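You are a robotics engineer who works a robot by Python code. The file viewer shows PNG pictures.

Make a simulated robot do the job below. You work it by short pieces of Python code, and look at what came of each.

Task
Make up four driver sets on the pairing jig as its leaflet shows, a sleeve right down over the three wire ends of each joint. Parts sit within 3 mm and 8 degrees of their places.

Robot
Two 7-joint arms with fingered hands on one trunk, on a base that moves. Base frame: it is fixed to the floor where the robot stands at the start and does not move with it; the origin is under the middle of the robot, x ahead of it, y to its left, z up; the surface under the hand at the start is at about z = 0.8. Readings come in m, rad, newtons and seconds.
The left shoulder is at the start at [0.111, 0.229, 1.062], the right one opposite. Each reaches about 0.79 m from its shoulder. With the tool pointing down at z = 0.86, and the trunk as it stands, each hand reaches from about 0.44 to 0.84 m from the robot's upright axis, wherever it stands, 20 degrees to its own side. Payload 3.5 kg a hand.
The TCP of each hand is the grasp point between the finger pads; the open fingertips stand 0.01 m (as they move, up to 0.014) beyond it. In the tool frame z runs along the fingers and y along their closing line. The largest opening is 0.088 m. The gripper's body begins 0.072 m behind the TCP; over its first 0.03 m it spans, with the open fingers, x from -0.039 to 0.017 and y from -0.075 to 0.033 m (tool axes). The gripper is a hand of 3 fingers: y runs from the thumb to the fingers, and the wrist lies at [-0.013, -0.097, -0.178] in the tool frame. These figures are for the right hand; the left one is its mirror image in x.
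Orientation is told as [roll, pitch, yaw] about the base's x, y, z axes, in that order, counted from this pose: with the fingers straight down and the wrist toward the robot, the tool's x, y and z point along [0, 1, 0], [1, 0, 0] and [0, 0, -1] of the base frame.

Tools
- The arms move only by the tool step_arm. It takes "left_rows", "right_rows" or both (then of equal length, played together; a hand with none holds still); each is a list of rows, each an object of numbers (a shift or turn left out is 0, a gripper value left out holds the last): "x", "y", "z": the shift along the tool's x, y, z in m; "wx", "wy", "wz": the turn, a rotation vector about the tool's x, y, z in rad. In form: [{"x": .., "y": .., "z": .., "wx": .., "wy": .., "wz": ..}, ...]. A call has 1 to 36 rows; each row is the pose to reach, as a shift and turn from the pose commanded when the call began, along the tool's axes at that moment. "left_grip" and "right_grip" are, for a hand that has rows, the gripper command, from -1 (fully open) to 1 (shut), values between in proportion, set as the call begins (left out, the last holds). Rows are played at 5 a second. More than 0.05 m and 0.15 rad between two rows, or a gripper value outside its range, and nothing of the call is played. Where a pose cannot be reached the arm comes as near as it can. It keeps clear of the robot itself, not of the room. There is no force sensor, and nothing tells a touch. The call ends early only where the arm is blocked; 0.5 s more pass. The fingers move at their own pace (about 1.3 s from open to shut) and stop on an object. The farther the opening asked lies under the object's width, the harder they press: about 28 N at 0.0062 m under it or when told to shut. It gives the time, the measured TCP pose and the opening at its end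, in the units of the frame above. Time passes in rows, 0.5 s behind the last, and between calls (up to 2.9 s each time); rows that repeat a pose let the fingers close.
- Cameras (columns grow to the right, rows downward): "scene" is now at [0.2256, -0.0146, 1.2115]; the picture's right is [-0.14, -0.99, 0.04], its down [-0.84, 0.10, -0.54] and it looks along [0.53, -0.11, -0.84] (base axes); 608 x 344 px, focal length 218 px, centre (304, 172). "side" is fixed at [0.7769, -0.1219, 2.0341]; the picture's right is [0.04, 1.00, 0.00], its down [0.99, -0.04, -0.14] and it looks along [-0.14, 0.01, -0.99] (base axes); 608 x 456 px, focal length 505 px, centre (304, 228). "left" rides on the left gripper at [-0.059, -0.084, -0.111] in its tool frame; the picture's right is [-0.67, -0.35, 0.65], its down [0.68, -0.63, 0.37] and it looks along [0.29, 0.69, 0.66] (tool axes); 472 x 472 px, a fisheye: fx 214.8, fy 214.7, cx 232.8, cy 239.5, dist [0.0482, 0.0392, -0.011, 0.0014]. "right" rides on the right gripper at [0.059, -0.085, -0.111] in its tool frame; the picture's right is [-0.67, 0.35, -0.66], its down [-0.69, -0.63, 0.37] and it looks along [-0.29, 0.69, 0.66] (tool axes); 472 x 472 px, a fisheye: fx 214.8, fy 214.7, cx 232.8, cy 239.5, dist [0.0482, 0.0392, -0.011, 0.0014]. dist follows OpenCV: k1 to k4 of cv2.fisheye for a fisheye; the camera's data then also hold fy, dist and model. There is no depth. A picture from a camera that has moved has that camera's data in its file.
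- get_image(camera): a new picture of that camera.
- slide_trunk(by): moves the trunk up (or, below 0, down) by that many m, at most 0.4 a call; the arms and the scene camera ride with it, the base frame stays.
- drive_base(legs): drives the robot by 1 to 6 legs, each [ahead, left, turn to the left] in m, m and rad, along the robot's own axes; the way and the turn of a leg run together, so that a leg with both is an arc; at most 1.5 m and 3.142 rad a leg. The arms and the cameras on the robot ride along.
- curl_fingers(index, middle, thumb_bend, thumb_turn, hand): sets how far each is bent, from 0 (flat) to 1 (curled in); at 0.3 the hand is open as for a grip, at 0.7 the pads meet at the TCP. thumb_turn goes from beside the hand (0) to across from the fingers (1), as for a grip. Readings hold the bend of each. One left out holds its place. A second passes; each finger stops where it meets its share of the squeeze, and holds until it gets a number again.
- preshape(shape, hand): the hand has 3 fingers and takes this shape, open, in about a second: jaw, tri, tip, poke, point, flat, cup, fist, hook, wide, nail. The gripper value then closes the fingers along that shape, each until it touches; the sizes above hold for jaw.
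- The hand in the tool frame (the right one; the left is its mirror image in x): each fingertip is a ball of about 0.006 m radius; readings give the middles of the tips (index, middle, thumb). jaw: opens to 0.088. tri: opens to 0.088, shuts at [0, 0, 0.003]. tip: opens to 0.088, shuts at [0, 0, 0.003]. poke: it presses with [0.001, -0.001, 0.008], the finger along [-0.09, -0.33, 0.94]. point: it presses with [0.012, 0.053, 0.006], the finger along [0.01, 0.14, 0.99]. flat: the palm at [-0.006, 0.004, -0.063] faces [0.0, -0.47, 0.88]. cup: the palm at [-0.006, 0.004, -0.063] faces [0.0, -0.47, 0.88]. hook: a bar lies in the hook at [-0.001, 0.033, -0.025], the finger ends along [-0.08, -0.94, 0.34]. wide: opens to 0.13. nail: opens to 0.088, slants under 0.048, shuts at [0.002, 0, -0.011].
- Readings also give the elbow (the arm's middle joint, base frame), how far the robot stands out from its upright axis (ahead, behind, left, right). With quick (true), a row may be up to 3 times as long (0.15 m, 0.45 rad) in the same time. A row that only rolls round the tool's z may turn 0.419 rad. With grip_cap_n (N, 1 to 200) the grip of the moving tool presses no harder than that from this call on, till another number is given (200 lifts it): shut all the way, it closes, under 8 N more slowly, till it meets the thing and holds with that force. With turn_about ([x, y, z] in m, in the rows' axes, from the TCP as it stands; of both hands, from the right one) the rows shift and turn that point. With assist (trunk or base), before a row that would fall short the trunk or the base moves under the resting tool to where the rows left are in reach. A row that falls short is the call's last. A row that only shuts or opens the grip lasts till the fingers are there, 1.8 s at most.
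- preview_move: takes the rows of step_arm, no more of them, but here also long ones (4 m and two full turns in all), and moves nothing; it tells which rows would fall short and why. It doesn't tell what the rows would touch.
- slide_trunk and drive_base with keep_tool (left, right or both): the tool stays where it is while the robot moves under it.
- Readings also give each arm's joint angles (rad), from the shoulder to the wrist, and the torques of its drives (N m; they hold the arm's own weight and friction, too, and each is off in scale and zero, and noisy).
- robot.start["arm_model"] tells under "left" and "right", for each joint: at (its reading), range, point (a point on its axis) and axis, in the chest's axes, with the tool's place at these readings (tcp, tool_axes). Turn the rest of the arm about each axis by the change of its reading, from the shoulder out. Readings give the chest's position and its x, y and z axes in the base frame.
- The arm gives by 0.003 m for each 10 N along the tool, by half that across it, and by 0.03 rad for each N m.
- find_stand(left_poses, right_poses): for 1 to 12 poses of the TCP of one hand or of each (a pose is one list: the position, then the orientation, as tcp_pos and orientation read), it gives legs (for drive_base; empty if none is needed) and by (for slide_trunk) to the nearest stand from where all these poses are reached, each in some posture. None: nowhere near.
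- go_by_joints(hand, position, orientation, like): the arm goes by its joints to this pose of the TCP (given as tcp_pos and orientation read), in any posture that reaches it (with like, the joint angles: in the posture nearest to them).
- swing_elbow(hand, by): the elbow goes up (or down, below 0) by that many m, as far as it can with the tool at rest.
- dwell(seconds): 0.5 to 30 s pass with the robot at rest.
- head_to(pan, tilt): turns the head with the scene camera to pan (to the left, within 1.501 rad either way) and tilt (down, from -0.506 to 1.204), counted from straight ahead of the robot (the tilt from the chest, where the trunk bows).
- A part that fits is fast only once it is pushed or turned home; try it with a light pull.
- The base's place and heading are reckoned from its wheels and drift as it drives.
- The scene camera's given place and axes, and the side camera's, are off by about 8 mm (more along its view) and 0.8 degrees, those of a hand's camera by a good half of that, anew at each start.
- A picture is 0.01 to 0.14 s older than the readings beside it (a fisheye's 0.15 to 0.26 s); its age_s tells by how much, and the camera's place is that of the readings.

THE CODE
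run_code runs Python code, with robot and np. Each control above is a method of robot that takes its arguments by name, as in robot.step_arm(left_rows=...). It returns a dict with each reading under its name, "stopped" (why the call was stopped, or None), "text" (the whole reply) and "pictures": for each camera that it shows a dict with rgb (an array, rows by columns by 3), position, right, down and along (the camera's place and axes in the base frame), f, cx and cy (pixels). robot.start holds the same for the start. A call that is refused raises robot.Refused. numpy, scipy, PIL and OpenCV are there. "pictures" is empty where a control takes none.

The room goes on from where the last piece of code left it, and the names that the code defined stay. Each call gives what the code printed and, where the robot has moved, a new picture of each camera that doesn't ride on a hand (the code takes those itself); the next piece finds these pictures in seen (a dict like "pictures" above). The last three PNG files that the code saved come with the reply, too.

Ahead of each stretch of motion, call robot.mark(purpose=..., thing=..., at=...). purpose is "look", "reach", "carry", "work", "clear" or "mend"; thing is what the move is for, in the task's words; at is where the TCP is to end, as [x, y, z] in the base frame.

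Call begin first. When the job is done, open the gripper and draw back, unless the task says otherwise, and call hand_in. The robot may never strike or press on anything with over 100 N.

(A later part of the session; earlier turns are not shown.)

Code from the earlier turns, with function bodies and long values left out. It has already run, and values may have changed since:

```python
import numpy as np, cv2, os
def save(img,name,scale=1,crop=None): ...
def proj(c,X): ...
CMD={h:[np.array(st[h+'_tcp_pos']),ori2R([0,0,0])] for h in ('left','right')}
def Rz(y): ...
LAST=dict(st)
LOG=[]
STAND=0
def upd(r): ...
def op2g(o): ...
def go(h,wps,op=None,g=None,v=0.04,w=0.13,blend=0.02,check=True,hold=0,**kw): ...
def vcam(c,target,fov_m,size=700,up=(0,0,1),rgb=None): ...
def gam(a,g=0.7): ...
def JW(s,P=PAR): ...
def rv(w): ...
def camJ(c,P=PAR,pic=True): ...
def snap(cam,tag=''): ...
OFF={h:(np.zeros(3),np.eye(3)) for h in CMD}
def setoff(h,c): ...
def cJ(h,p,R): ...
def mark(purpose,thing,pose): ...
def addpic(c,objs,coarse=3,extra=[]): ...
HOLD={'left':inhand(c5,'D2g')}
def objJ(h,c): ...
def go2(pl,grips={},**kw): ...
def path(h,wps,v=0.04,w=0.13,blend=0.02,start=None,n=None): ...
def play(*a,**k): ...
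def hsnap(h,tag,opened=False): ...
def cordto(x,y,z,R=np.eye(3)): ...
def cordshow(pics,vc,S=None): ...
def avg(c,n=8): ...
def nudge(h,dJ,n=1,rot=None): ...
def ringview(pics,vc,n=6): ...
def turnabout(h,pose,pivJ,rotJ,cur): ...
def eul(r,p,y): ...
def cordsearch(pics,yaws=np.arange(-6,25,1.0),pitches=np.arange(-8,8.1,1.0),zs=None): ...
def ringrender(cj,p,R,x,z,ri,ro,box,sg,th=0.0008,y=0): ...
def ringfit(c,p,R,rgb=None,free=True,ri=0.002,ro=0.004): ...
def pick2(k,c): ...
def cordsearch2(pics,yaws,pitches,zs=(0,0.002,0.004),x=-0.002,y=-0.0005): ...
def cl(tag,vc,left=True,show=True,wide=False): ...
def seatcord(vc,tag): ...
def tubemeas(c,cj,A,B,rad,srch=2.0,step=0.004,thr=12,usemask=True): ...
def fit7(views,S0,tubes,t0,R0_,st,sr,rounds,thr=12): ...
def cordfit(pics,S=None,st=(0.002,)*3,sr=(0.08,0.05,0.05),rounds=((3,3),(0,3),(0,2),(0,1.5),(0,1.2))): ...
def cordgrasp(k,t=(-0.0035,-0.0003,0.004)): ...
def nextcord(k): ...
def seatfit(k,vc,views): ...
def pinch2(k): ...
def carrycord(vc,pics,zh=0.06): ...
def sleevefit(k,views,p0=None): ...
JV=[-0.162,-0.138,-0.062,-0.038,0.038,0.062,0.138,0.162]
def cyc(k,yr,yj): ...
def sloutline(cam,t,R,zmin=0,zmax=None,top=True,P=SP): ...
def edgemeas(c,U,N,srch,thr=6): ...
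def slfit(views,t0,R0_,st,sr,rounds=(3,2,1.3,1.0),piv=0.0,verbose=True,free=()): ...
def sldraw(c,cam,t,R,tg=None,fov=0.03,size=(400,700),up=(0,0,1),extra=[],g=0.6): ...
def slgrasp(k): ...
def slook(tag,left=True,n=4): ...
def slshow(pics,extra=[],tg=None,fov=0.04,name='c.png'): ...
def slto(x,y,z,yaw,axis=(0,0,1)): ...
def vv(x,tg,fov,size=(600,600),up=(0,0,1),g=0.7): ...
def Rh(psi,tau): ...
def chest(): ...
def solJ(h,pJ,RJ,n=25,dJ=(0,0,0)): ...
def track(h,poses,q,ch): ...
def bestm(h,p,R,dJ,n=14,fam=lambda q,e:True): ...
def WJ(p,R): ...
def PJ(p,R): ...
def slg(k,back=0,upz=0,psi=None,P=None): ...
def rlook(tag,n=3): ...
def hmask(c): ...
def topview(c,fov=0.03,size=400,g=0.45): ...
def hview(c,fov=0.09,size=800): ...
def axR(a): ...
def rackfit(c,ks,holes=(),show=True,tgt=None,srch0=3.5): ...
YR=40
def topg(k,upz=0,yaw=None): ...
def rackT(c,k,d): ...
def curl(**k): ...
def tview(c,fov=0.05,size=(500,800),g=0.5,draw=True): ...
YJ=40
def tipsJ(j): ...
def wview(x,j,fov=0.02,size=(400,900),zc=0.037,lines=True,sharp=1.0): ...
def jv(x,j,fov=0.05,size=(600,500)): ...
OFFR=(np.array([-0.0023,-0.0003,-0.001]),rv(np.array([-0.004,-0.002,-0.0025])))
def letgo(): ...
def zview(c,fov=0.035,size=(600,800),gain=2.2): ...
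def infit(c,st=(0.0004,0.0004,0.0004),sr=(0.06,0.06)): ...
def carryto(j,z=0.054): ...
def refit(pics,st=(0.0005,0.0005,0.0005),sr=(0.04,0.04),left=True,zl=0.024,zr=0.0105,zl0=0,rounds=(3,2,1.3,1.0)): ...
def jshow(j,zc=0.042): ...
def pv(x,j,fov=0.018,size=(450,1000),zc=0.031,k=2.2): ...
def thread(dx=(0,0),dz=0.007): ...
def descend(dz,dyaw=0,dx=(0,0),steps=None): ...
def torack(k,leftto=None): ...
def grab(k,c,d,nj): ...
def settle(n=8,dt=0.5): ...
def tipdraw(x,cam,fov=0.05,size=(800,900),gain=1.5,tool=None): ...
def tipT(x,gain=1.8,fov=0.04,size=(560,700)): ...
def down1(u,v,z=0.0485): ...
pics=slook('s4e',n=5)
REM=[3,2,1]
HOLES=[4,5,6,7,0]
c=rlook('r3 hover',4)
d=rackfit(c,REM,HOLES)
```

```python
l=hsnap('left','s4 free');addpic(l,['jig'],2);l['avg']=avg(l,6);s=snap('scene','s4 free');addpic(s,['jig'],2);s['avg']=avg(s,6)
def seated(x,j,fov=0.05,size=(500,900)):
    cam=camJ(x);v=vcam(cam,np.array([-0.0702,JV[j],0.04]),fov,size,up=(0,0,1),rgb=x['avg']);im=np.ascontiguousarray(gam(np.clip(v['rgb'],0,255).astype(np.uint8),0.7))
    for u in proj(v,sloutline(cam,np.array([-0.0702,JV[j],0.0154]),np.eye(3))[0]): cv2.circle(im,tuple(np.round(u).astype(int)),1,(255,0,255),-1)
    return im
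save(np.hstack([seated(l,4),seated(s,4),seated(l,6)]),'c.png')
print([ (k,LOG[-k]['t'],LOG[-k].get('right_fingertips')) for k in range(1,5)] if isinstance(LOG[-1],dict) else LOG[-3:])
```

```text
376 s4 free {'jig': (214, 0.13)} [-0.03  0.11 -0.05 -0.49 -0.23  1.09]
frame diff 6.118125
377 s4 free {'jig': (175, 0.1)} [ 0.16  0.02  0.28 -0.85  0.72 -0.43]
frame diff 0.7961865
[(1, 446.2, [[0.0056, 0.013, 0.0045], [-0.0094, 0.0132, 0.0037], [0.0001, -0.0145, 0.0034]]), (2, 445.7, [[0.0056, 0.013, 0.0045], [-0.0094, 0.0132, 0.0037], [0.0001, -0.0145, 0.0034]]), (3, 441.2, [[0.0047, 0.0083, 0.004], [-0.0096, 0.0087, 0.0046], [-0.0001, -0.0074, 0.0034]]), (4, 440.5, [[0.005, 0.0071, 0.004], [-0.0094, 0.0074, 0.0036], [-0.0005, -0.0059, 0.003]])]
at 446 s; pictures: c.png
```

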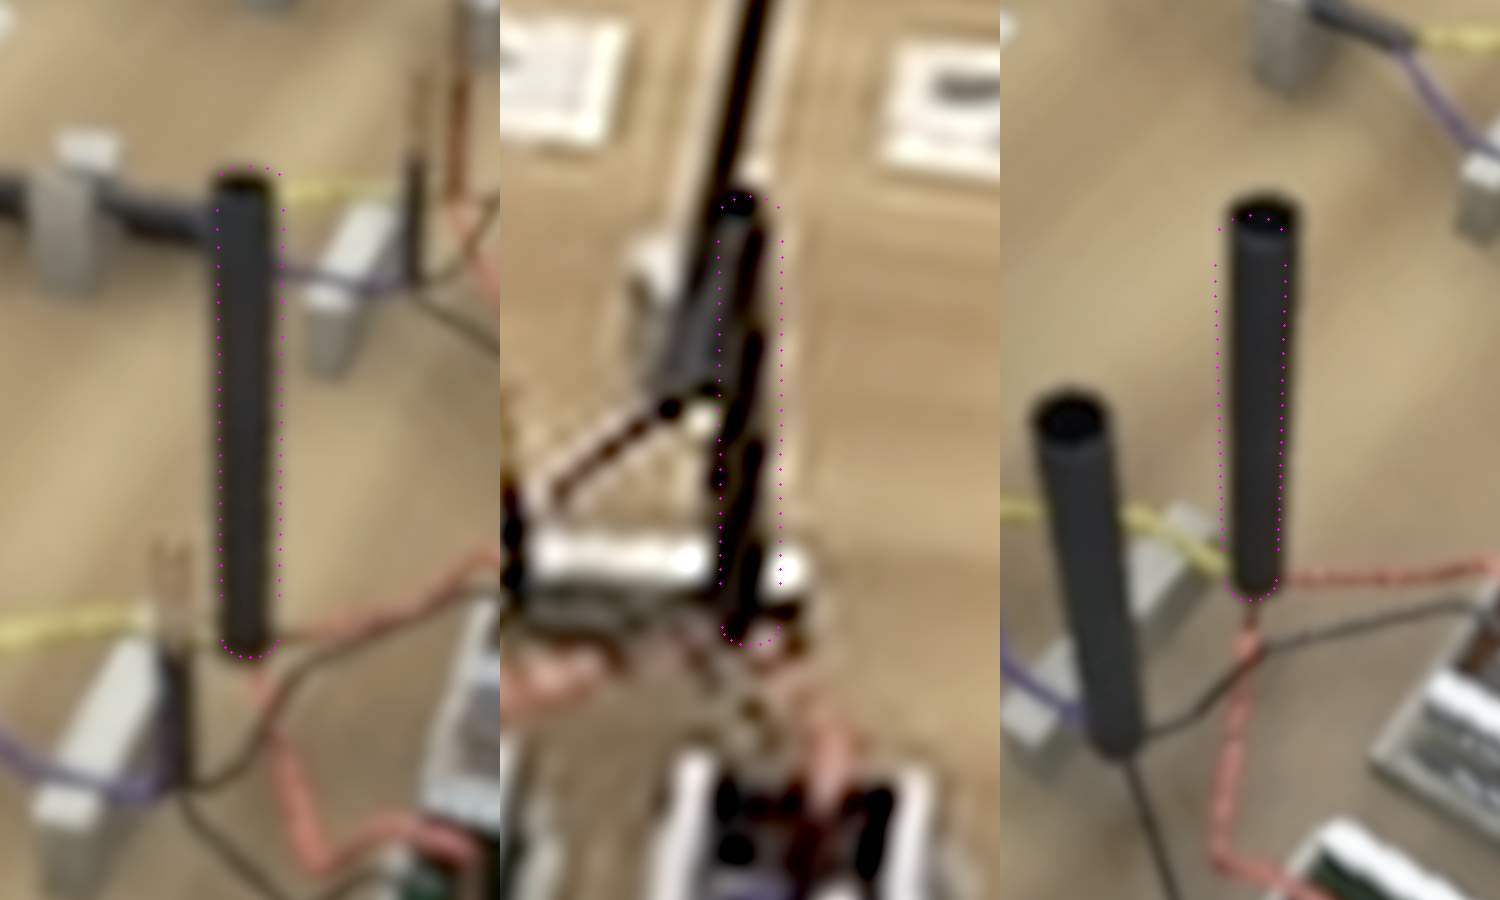

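```python
def grab(k,c,d):
    setoff('right',c);p,R=topg(k,0.0005);G=cJ('right',p+d+R@[-0.0003,0,0],R);mark('reach','sleeve',G)
    go('right',[G],v=0.006,grip_cap_n=3)
    curl(index=0.697,middle=0.70);settle(dt=0.5)
    curl(thumb_bend=0.715);f=settle(dt=0.6)
    c=rlook('r%d shut'%k,4);hmask(c);d=rackfit(c,REM,HOLES,show=False);t,a=rackT(c,k,d)
    HOLD['right']=(np.array([-0.002,f[2,1]+0.009,t[2]+0.055]),axR([0,0,-1]));save(zview(c,size=(500,900),gain=1.6),'c.png');return c
def liftout(k,nj):
    mark('carry','sleeve to joint %d'%(8-nj),cJ('right',(-0.07,JV[nj],0.1),Rz(np.radians(YR))))
    play({'right':[nudge('right',(0,0,z)) for z in (0.003,0.009,0.016,0.023,0.029,0.032)]})
    c=rlook('r%d up'%k,5);print(LAST['t'],LAST['right_fingertips'],LAST['right_opening']);infit(c)
    s=snap('scene','up');addpic(s,['jig'],2);s['avg']=avg(s,4);p,R=objJ('right',c)
    save(np.hstack([zview(c,size=(500,900),gain=1.3),sldraw(s,camJ(s),p,R,tg=p+[0,0,0.025],fov=0.05,size=(500,900))]),'c.png');return c
c=grab(3,c,d)
```

```text
offset mm [-2.3 -0.  -0.2] mrad [-2.4 -1.3 -1.9]
right t 447.3 tcp [ 0.5532 -0.5668  0.8457] ori [-0.002  0.002  0.915] err mm [ 0.6 -0.2 -0.1] rot mrad [-0.  1.  1.] open 0.0111
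 448.5 [[0.0056, 0.0099, 0.0037], [-0.0094, 0.0099, 0.0034], [0.0001, -0.0145, 0.0034]] [0.65, 0.65, 0.65, 1.0] 0.0098
450.5 [[0.0055, 0.0078, 0.0041], [-0.0105, 0.0062, 0.0024], [0.0001, -0.0145, 0.0034]] 0.007
 451.8 [[0.0055, 0.0078, 0.0041], [-0.0105, 0.0062, 0.0024], [-0.0001, -0.0103, 0.0033]] [0.67, 0.7, 0.68, 1.0] 0.003
453.6 [[0.0063, 0.0083, 0.0033], [-0.0104, 0.007, 0.0042], [0.0013, -0.0048, 0.0018]] 0.0001
rackfit n 118 165 med 0.1 shift [-0.45  0.9   0.4 ] rot [-0.4  0.9 -0.9] bias [0.07 0.02] sig [0.16 0.14 0.16]
top in tool [ -2.6   2.8 -13.1] axis [-0.002 -0.001 -1.   ]
at 454 s; pictures: scene, side, c.png
```

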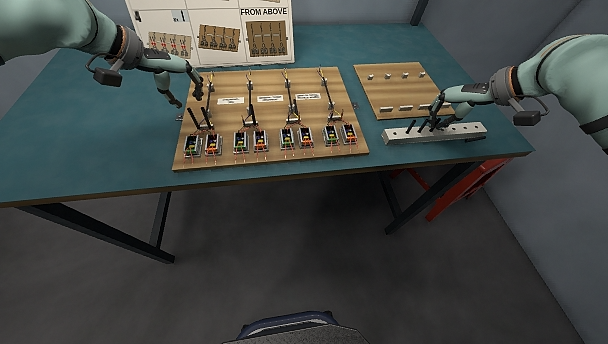

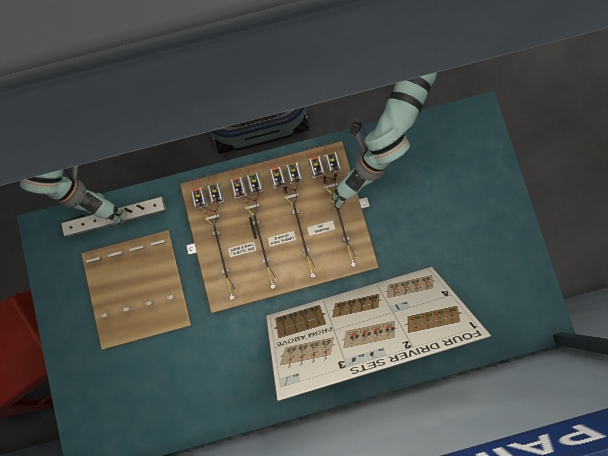

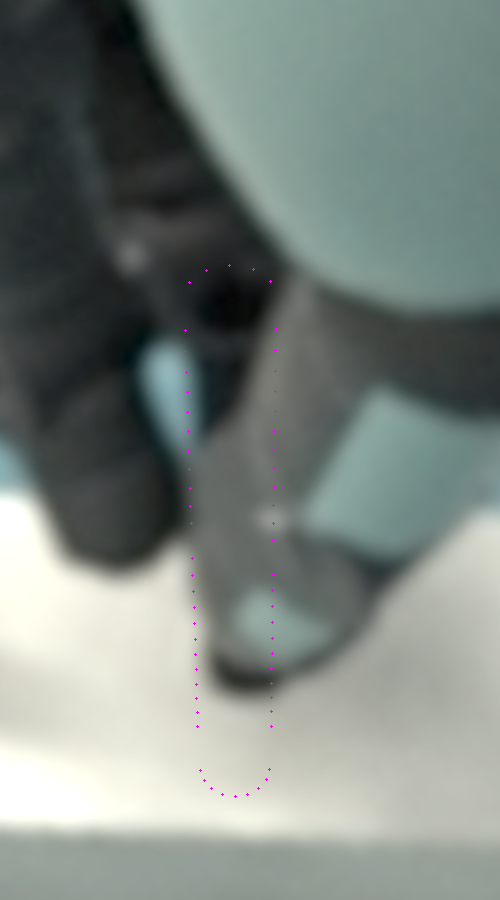

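```python
mark('carry','sleeve to joint 3',cJ('right',(-0.07,JV[5],0.1),Rz(np.radians(YR))))
ims=[zview(c,size=(500,900),gain=1.6)]
go('right',[nudge('right',(0,0,0.014))],v=0.008)
c=rlook('r3 13',6);print(LAST['t'],LAST['right_fingertips'],LAST['right_bend'],LAST['right_opening']);ims.append(zview(c,size=(500,900),gain=1.6))
s=snap('scene','up');addpic(s,['jig'],2);s['avg']=avg(s,6);p,R=objJ('right',c)
ims.append(sldraw(s,camJ(s),p,R,tg=p+[0,0,0.03],fov=0.05,size=(500,900)))
save(np.hstack(ims),'c.png')
```

```text
right t 454.6 tcp [ 0.5542 -0.5665  0.8595] ori [-0.002  0.002  0.915] err mm [ 1.6  0.1 -0.3] rot mrad [-0.  1.  1.] open 0.0001
455.1 [[0.0063, 0.0083, 0.0033], [-0.0104, 0.007, 0.0042], [0.0013, -0.0048, 0.0018]] [0.66, 0.69, 0.71, 1.0] 0.0001
380 up {'jig': (174, 0.09)} [ 0.16  0.01  0.27 -0.78  0.66 -0.46]
frame diff 0.7987795
at 455 s; pictures: scene, side, c.png
```

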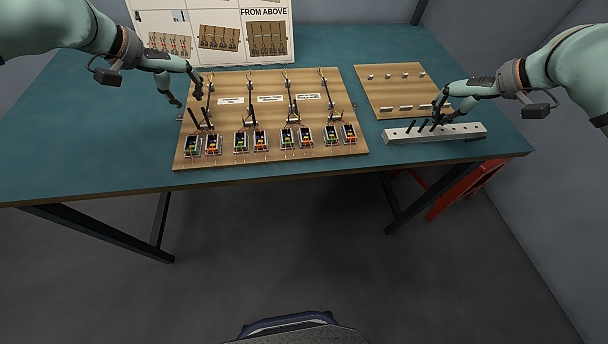

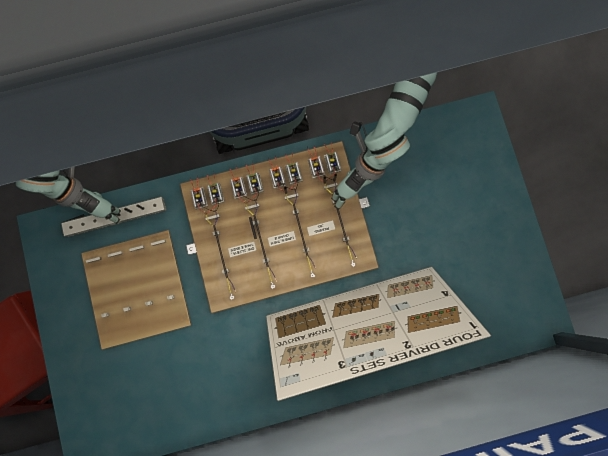

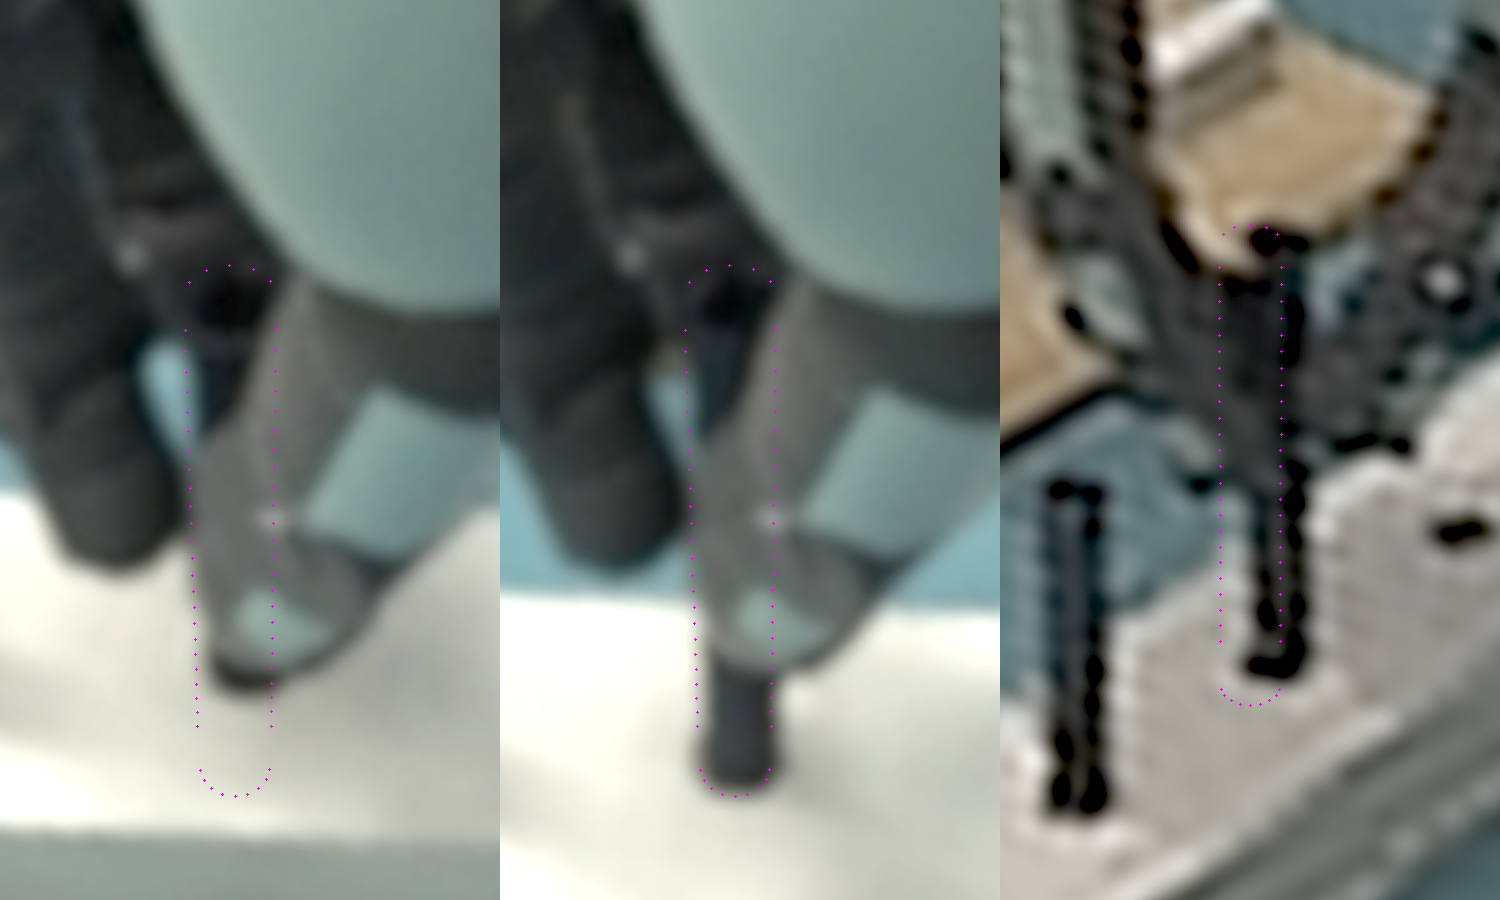

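```python
f0=np.array(LAST['right_fingertips'])
go('right',[nudge('right',(0,0,0.016))],v=0.008)
c=rlook('r3 up',5);print(LAST['t'],LAST['right_fingertips'],LAST['right_opening'])
HOLD['right']=(np.array([-0.002,0.003,0.0419]),axR([0,0,-1]));infit(c,st=(0.0007,0.0007,0.0004))
save(zview(c,size=(500,900),gain=1.3),'b.png')
if np.abs(np.array(LAST['right_fingertips'])-f0).max()<0.0012 and abs(HOLD['right'][1][2,2])>0.99:
    r=carryto(5)
    pics=slook('s3a',n=6);t,Rr=refit(pics,st=(0.001,0.001,0.001));jshow(5)
```

```text
right t 456.1 tcp [ 0.5544 -0.5664  0.8763] ori [0.    0.002 0.915] err mm [1.8 0.2 0.5] rot mrad [1. 3. 1.] open 0.0001
456.6 [[0.0063, 0.0083, 0.0033], [-0.0104, 0.007, 0.0042], [0.0013, -0.0048, 0.0018]] 0.0001
slfit n [[6, 9, 0]] med 0.06 dx [  0.1   0.2  -0.   60.7 -22.2] bias [-0.] sig mouth [0.26 0.32 0.42] {}
mouth in tool [-1.02  0.48 41.87] axis [-0.022  0.061 -0.998]
[(-125, -368, 41), (-120, -354, 64), (-116, -318, 65), (-111, -283, 65), (-107, -248, 66), (-103, -213, 67), (-99, -178, 67), (-95, -142, 68), (-92, -107, 67), (-89, -72, 66), (-86, -36, 66), (-83, -1, 65), (-80, 34, 64), (-73, 58, 58), (-71, 64, 55), (-71, 64, 52)]
right t 460.7 tcp [ 0.5142 -0.1343  0.9074] ori [-0.023 -0.057  0.914] err mm [ 1.5 -2.   3.4] rot mrad [-1.  1. -2.] open 0.0001
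382 s3a {'jig': (182, 0.09)} [-0.41 -0.34 -0.9   0.67 -1.27  0.98]
offset mm [-0.8  1.7 -2.7] mrad [-1.8  1.1  0.3]
383 s3a {'jig': (154, 0.1)} [ 0.15 -0.02  0.17 -0.7   0.47 -0.46]
384 s3a {'jig': (198, 0.14)} [-0.83 -1.09  0.05  0.18  0.    0.77]
[[0.0063, 0.0083, 0.0033], [-0.0094, 0.0056, 0.0029], [0.0016, -0.0042, 0.0016]] 0.0001 [-74.2  61.8  96.4]
slfit n [[6, 9, 0], [9, 6, 0]] med 0.09 dx [-0.3 -0.5 -0.8 49.5 19.4] bias [-0.04  0.13] sig mouth [0.26 0.14 0.33] {}
mouth J [-71.04  60.49  53.98] axis [0.025 0.047 0.999] in tool [-2.03 -1.01 42.54]
at 461 s; pictures: scene, side, b.png, c.png
```

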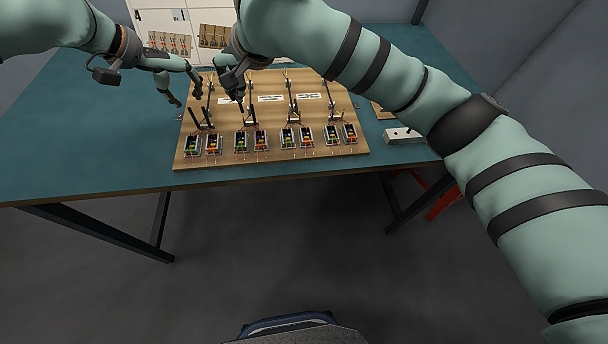

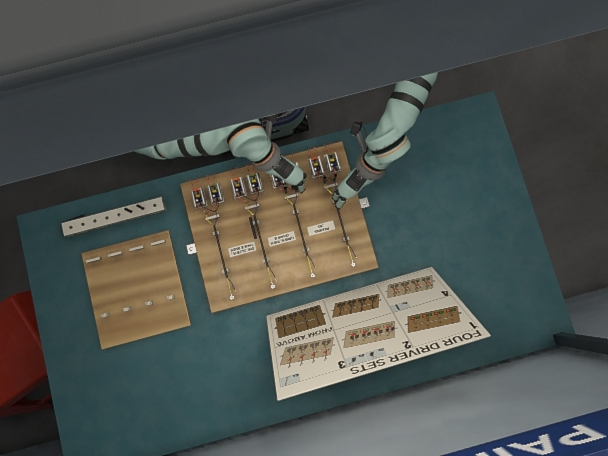

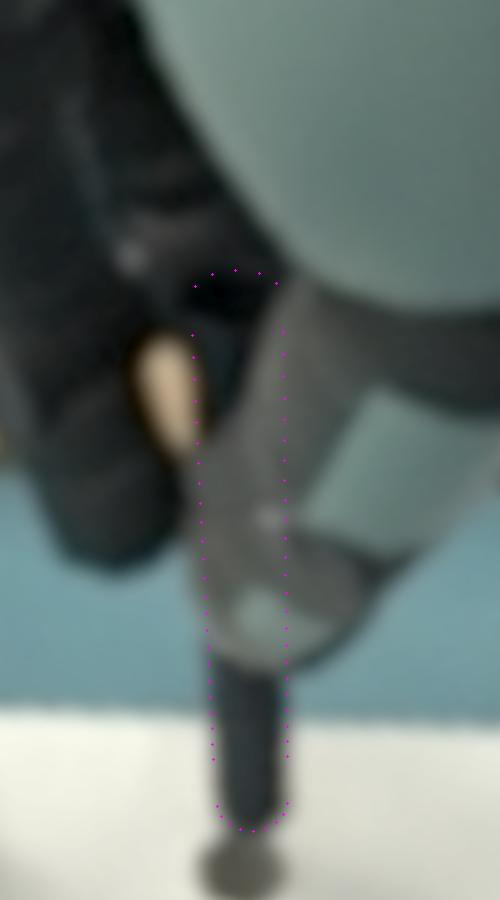

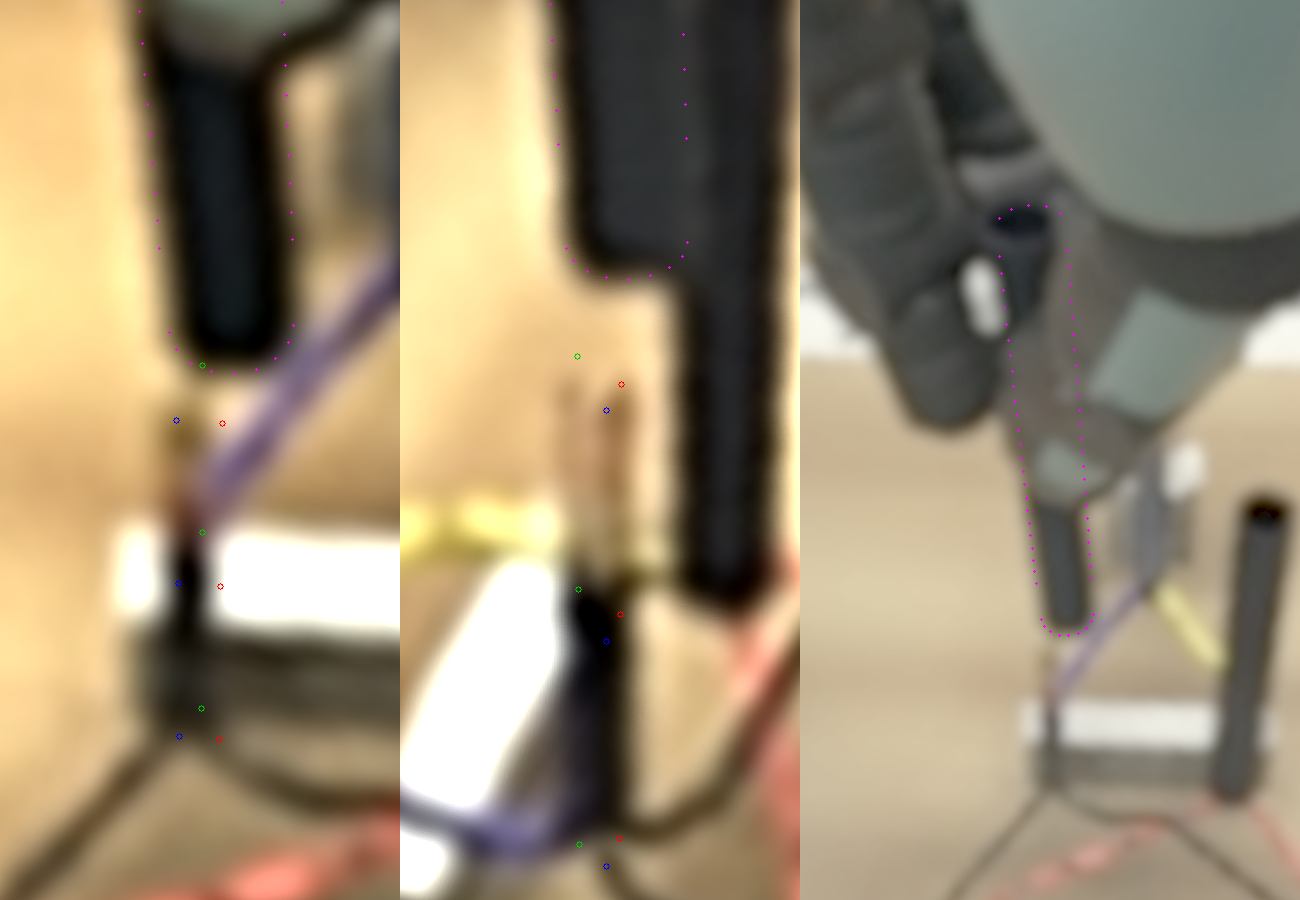

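```python
t,Rr=refit(pics,st=(0.001,0.001,0.0005))
down1(-0.0701,0.0627)
pics=slook('s3b',n=6);t,Rr=refit(pics,st=(0.0008,0.0008,0.0005));jshow(5)
```

```text
slfit n [[6, 9, 0], [10, 6, 0]] med 0.1 dx [ 0.1 -0.4 -0.1 10.9  1.8] bias [-0.06  0.07] sig mouth [0.24 0.14 0.29] {}
mouth J [-71.07  60.44  53.9 ] axis [0.032 0.055 0.998] in tool [-2.05 -1.07 42.62]
right t 462.3 tcp [ 0.5139 -0.1338  0.9   ] ori [ 0.003 -0.119  0.921] err mm [ 1.5 -1.3  1.5] rot mrad [3. 3. 6.] open 0.0001
385 s3b {'jig': (187, 0.11)} [-0.47 -0.2  -0.92 -0.34 -0.65  0.13]
offset mm [-1.1  1.5 -1.8] mrad [-2.  -0.7 -6.1]
386 s3b {'jig': (135, 0.09)} [ 0.25 -0.02  0.28 -0.59  0.82 -0.53]
387 s3b {'jig': (192, 0.13)} [-0.8  -1.05  0.13 -0.16  0.37  0.94]
[[0.0063, 0.0083, 0.0033], [-0.0094, 0.0056, 0.0029], [0.0016, -0.0042, 0.0016]] 0.0001 [-74.2  61.8  90. ]
slfit n [[6, 9, 0], [15, 9, 0]] med 0.07 dx [ 0.1 -0.1 -0.3  2.4  7.4] bias [-0.02 -0.07] sig mouth [0.17 0.13 0.22] {}
mouth J [-69.71  62.71  47.26] axis [-0.001  0.007  1.   ] in tool [-2.25 -1.11 42.93]
at 463 s; pictures: scene, side, c.png
```

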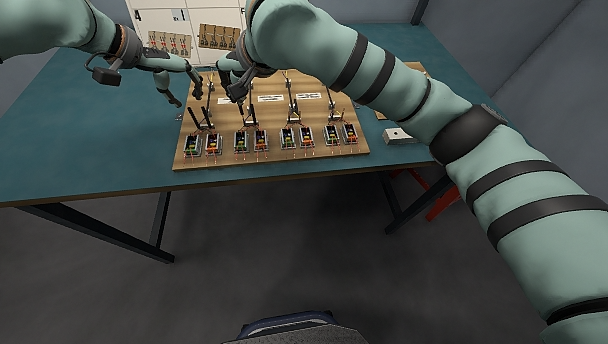

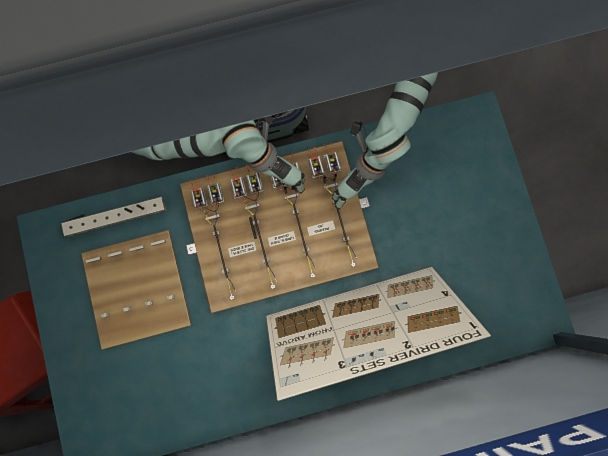

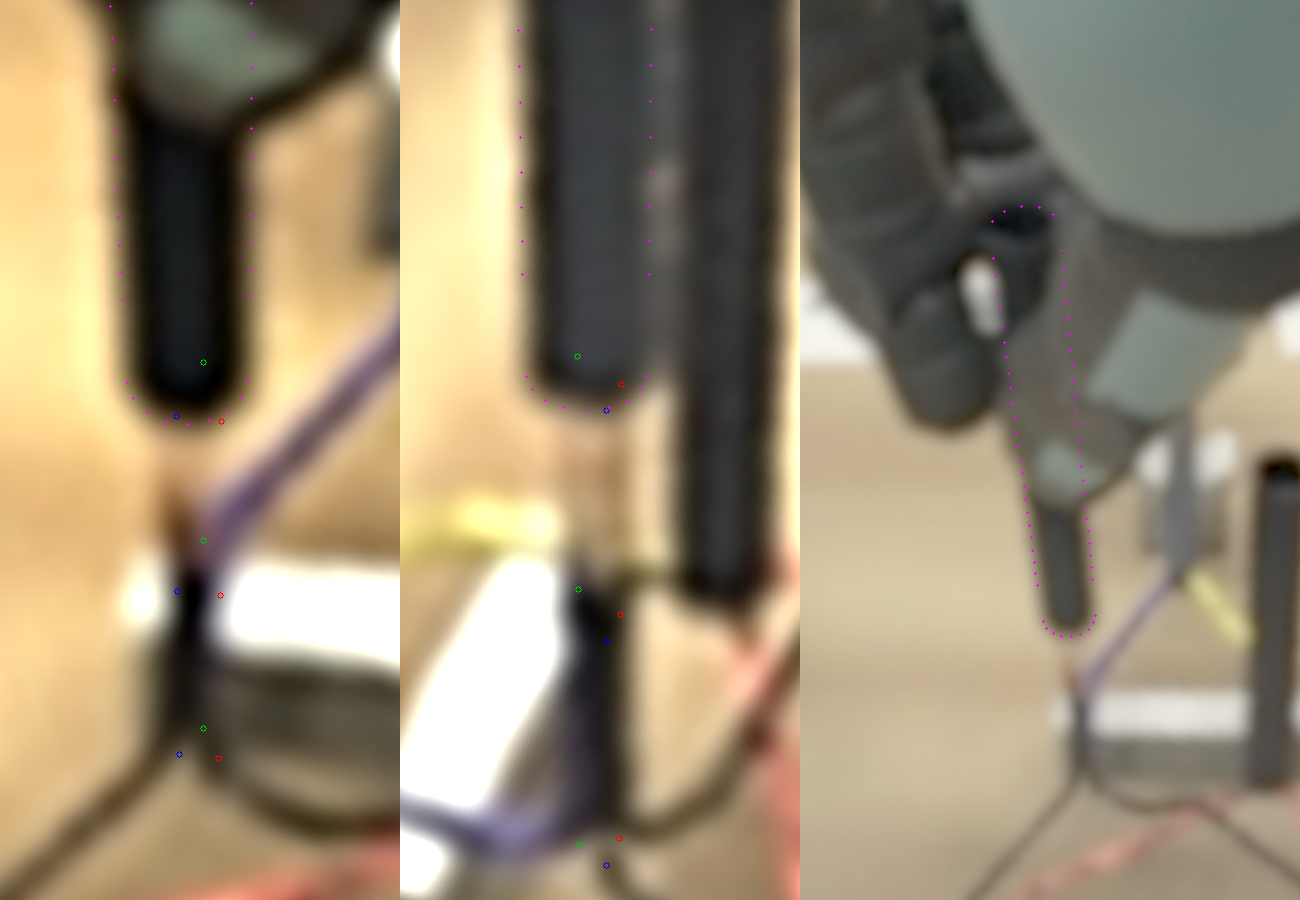

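```python
mark('work','sleeve down over the three wire ends',slto(-0.0702,0.0627,0.0155,YJ))
dx=np.array([-0.0004,-0.0001,0]);play({'right':[nudge('right',dx+[0,0,-z]) for z in (0.0003,0.0012,0.0035,0.0058)]})
pics=slook('s3c',n=5);t,Rr=refit(pics);jshow(5,0.04)
```

```text
right t 463.8 tcp [ 0.5128 -0.1324  0.8952] ori [ 0.003 -0.119  0.921] err mm [0.8 0.2 2.5] rot mrad [3. 3. 6.] open 0.0001
388 s3c {'jig': (184, 0.12)} [-0.39 -1.26 -0.71 -0.31 -0.52 -1.09]
offset mm [-0.9  1.5 -2.6] mrad [-0.9 -0.9 -6. ]
389 s3c {'jig': (129, 0.09)} [ 0.23 -0.05  0.21 -0.59  0.68 -0.45]
390 s3c {'jig': (190, 0.13)} [-0.82 -1.06 -0.01 -0.04  0.12  0.94]
[[0.0063, 0.0083, 0.0033], [-0.0094, 0.0056, 0.0029], [0.0016, -0.0042, 0.0016]] 0.0001 [-74.8  61.7  85.1]
slfit n [[6, 9, 0], [10, 8, 0]] med 0.08 dx [ 0.   0.1  0.2  0.8 -2.5] bias [-0.07 -0.14] sig mouth [0.22 0.13 0.28] {}
mouth J [-70.47  62.64  42.5 ] axis [0.001 0.006 1.   ] in tool [-2.12 -1.2  42.73]
at 464 s; pictures: scene, side, c.png
```

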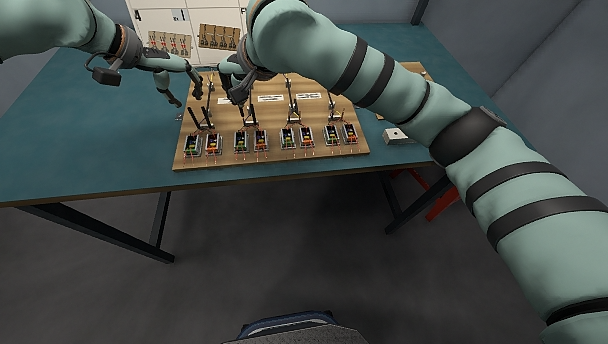

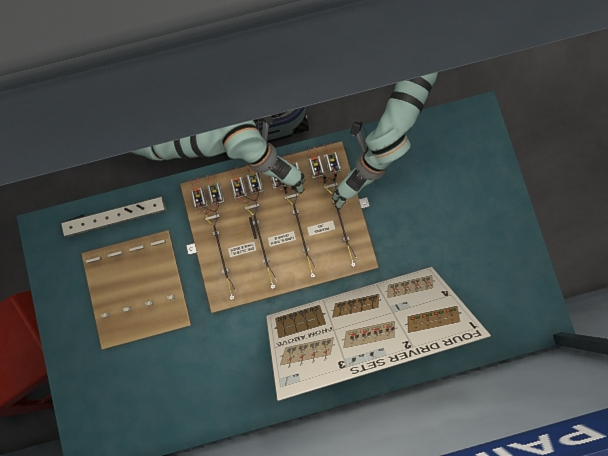

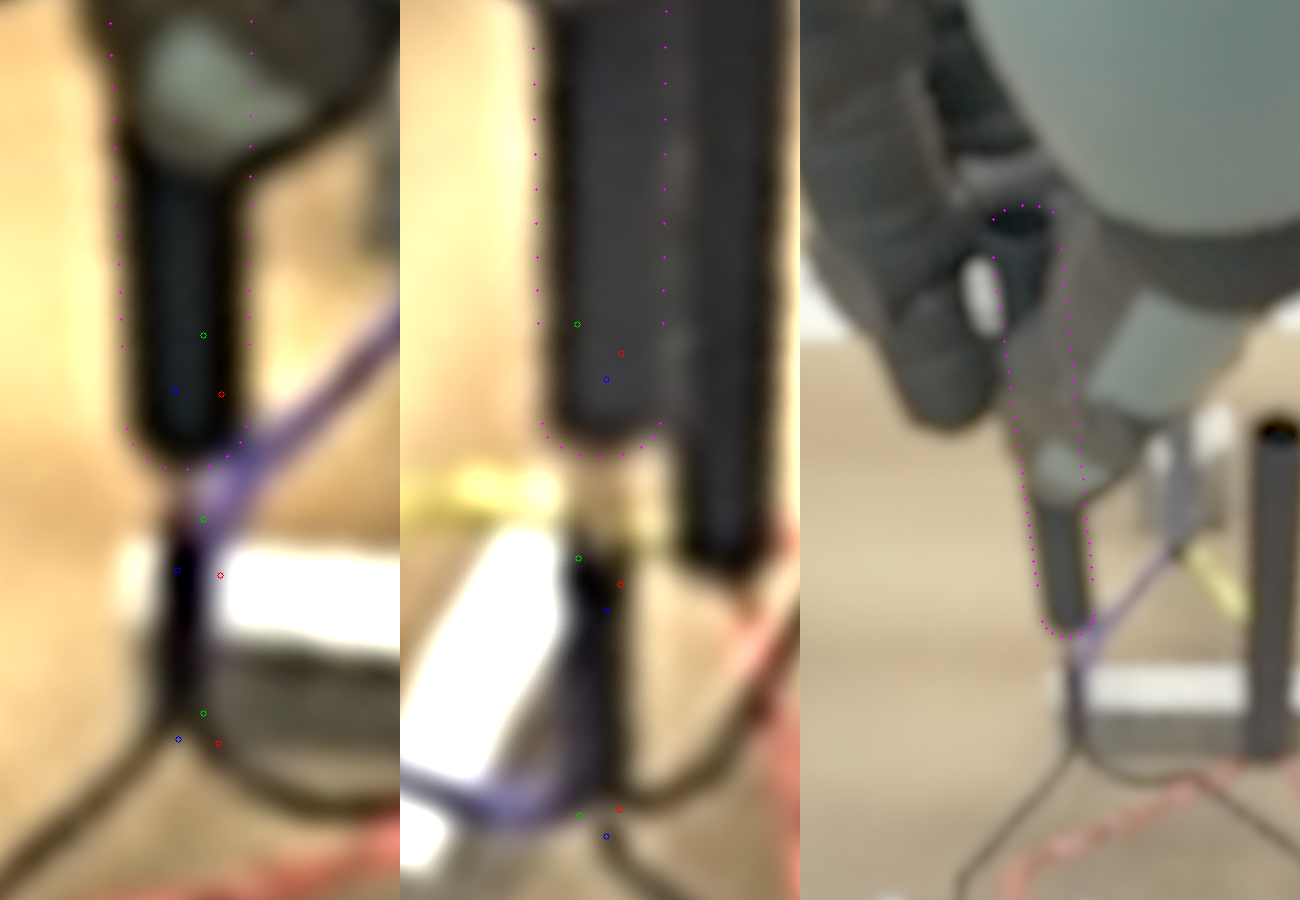

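```python
descend(0.0274,dx=(0.0002,0.0))
pics=slook('s3e',n=5);t,Rr=refit(pics,zl=0.02,st=(0.0005,0.0005,0.0008));jshow(5,0.025)
```

```text
right t 466.6 tcp [ 0.5141 -0.134   0.8687] ori [ 0.002 -0.119  0.921] err mm [ 1.9 -1.4  3.4] rot mrad [2. 2. 6.] open 0.0001
391 s3e {'jig': (176, 0.11)} [-0.8  -0.69 -1.19 -0.28 -0.15  0.43]
offset mm [-0.5  1.3 -2.5] mrad [-1.7 -1.  -6.4]
392 s3e {'jig': (119, 0.09)} [ 0.14 -0.08  0.17 -0.55  0.37 -0.55]
393 s3e {'jig': (185, 0.13)} [-0.87 -1.08  0.05  0.32 -0.12  0.77]
[[0.0063, 0.0083, 0.0033], [-0.0094, 0.0056, 0.0029], [0.0016, -0.0042, 0.0016]] 0.0001 [-75.   62.   57.6]
slfit n [[6, 9, 0], [13, 9, 0]] med 0.08 dx [ 0.1  0.2  0.5 -1.6 -0.1] bias [-0.03  0.04] sig mouth [0.16 0.13 0.25] {}
mouth J [-70.77  62.95  15.53] axis [0.    0.004 1.   ] in tool [-2.03 -1.25 42.17]
at 467 s; pictures: scene, side, c.png
```

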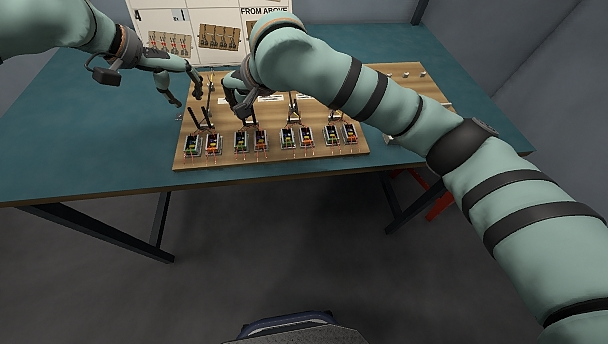

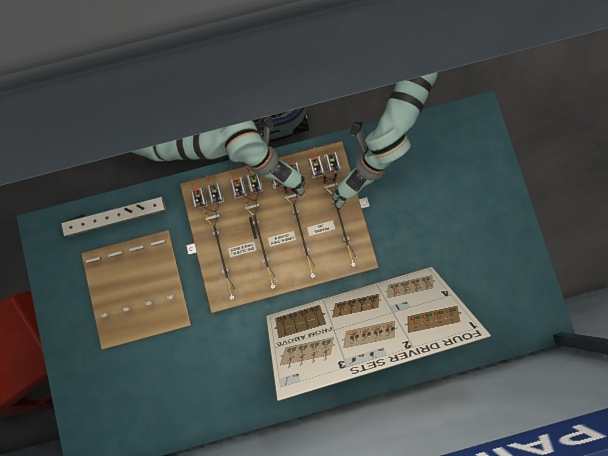

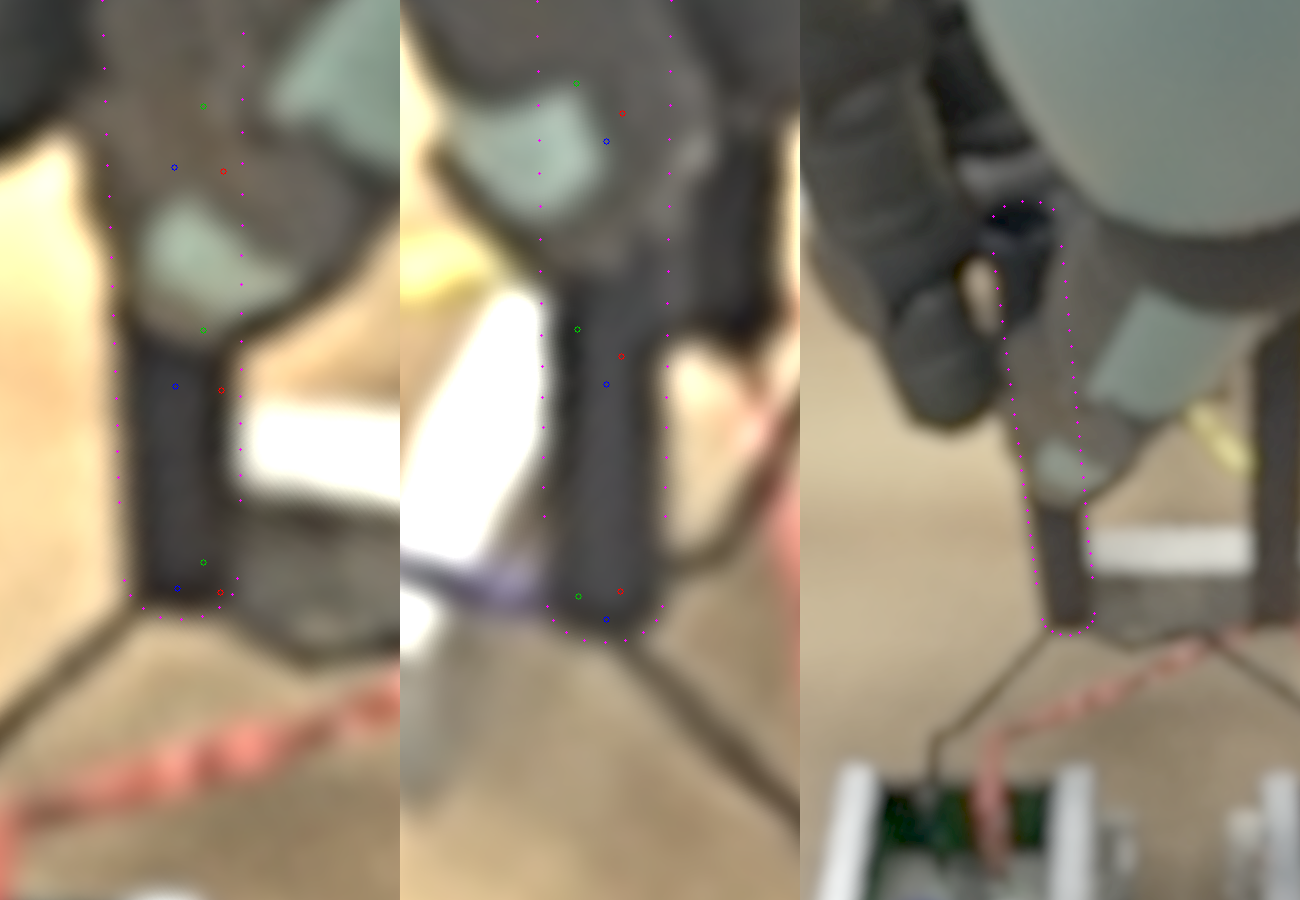

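```python
REM=[2,1];HOLES=[3,4,5,6,0];DR=np.array([0.0003,0.0005,0.0002])
def openup(op=0.014):
    P0=tuple(CMD['right']);mark('clear','sleeve',nudge('right',(0,0,0.036)))
    play({'right':[P0]},{'right':op2g(op)},grip_cap_n=10)
    if LAST['right_opening']<0.006: upd(robot.dwell(seconds=0.5));print(LAST['right_opening'])
def torack(k,leftto=None):
    openup()
    OFF['right']=OFFR;p,R=topg(k,0.009);H=cJ('right',p+DR,R);mark('reach','next sleeve',H)
    pr=[nudge('right',(0,0,z)) for z in (0.006,0.018,0.032)]
    st=pr[-1];Rj,tj=JW(STAND);m=Rj.T@(st[0]-tj)
    pr+=path('right',[cJ('right',(m[0]-0.012,m[1]-0.03,0.098),R),cJ('right',p+DR+[0.002,0.015,0.04],R),cJ('right',p+DR+[0,0,0.022],R)],v=0.042,blend=0.008,start=st)
    pr+=[cJ('right',p+DR+[0,0,z],R) for z in (0.011,0.003)]+[H]
    pl={'right':pr}
    if leftto is not None: pl['left']=[tuple(CMD['left'])]*6+path('left',leftto,n=len(pr)-6)
    return go2(pl)
r=torack(2,[cJ('left',(-0.025,0.075,0.06),Rz(np.radians(-55)))])
c=rlook('r2 hover',4);hmask(c);d=rackfit(c,REM,HOLES);rackT(c,2,d);print(LAST['right_fingertips'])
l=hsnap('left','s3 free');addpic(l,['jig'],3);l['avg']=avg(l,5)
save(np.clip(l['avg'],0,255).astype(np.uint8),'b.png')
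```

```text
right t 467.8 tcp [ 0.5141 -0.1339  0.8688] ori [ 0.002 -0.119  0.921] err mm [ 1.9 -1.3  3.5] rot mrad [2. 2. 6.] open 0.0016
0.0148
right t 473.0 tcp [ 0.5465 -0.5374  0.8557] ori [-0.004 -0.002  0.915] err mm [ 0.9 -0.1  2.1] rot mrad [ 3. -2.  2.] open 0.0152
left t 473.0 tcp [ 0.5576 -0.1089  0.8702] ori [ 0.002  0.005 -0.74 ] err mm [-1.1  1.5 -0. ] rot mrad [5. 2. 3.] open 0.0294
rackfit n 100 130 med 0.09 shift [0.34 1.   0.65] rot [-2.1 -0.7  0.5] bias [0.07 0.05] sig [0.19 0.13 0.22]
top in tool [-2.9  3.1 -4.1] axis [-0.004  0.003 -1.   ]
[[0.0049, 0.0132, 0.0033], [-0.0109, 0.0128, 0.0027], [-0.0005, -0.0137, 0.0021]]
395 s3 free {'jig': (223, 0.09)} [ 0.26 -0.49  0.4  -0.72 -0.72 -0.17]
frame diff 8.766186
at 474 s; pictures: scene, side, c.png, b.png
```

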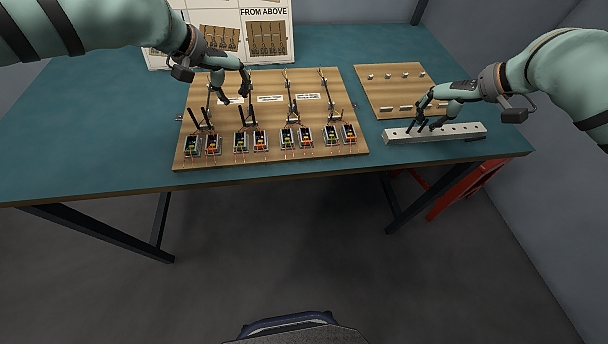

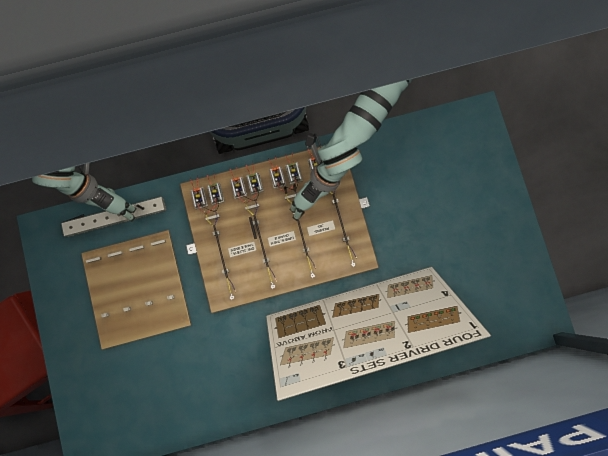

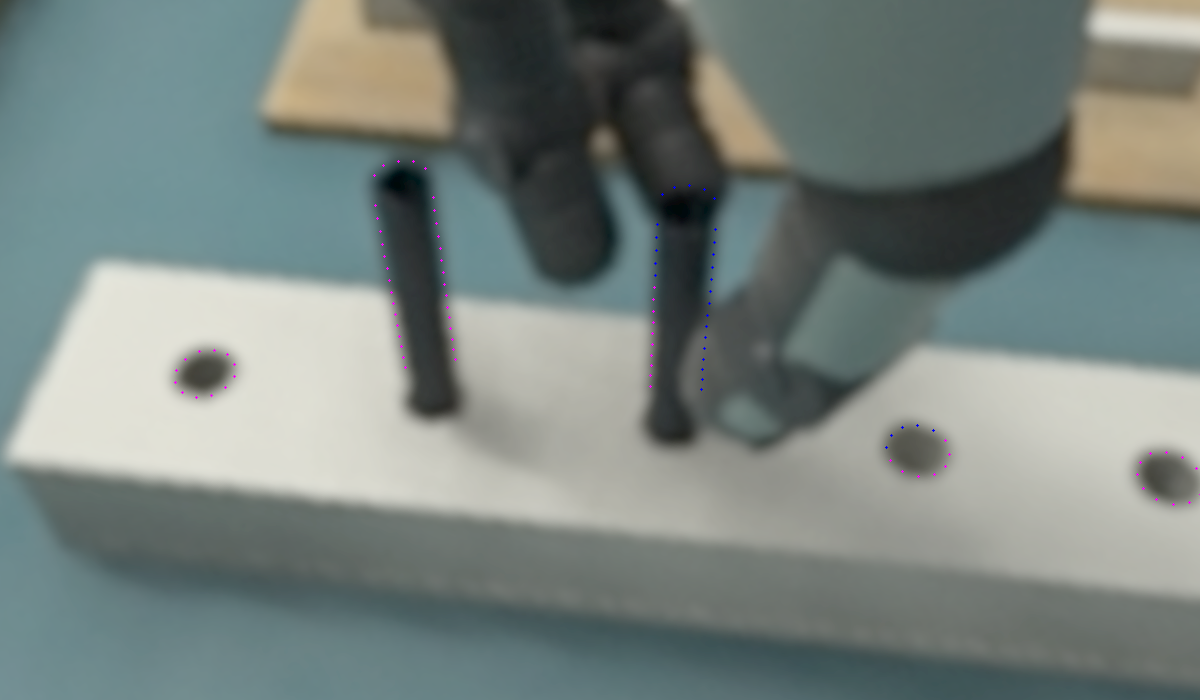

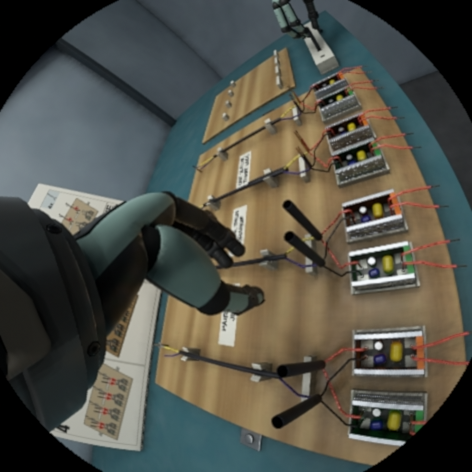

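```python
def grab(k,c,d,cap=2,tn=0.712,dx=0.0):
    setoff('right',c);p,R=topg(k,0.0005);G=cJ('right',p+d+R@[dx,0,0],R);mark('reach','sleeve',G)
    go('right',[G],v=0.006,grip_cap_n=cap)
    curl(index=0.699,middle=0.70,thumb_bend=0.655);settle(n=10,dt=0.6)
    curl(thumb_bend=tn);f=settle(n=10,dt=0.7)
    c=rlook('r%d shut'%k,4);hmask(c);d=rackfit(c,REM,HOLES,show=False);t,a=rackT(c,k,d)
    HOLD['right']=(np.array([-0.002,f[2,1]+0.009,t[2]+0.055]),axR([0,0,-1]));save(zview(c,size=(500,900),gain=1.6),'c.png');return c
c=grab(2,c,d,dx=0.0002)
```

```text
offset mm [-0.9 -0.4 -2.3] mrad [-3.6  2.7 -1.9]
right t 474.5 tcp [ 0.5481 -0.5364  0.8461] ori [0.005 0.007 0.911] err mm [1.3 0.4 1.8] rot mrad [ 1.  6. -3.] open 0.0152
 475.7 [[0.0054, 0.0106, 0.0022], [-0.0105, 0.0112, 0.0028], [0.0001, -0.0123, 0.0016]] [0.66, 0.66, 0.64, 1.0] 0.0082
478.1 [[0.0046, 0.007, 0.0024], [-0.0109, 0.007, 0.0022], [0.0001, -0.0123, 0.0016]] 0.0052
 478.9 [[0.0046, 0.007, 0.0024], [-0.0109, 0.007, 0.0022], [-0.0003, -0.011, 0.0017]] [0.69, 0.69, 0.65, 1.0] 0.0045
479.6 [[0.0046, 0.007, 0.0024], [-0.0109, 0.007, 0.0022], [-0.0003, -0.011, 0.0017]] 0.0045
rackfit n 89 130 med 0.07 shift [0.06 0.48 0.48] rot [-0.3 -0.5 -0.3] bias [0.05 0.04] sig [0.17 0.13 0.19]
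top in tool [ -2.1   1.9 -13.3] axis [ 0.006 -0.005 -1.   ]
at 480 s; pictures: scene, side, c.png
```

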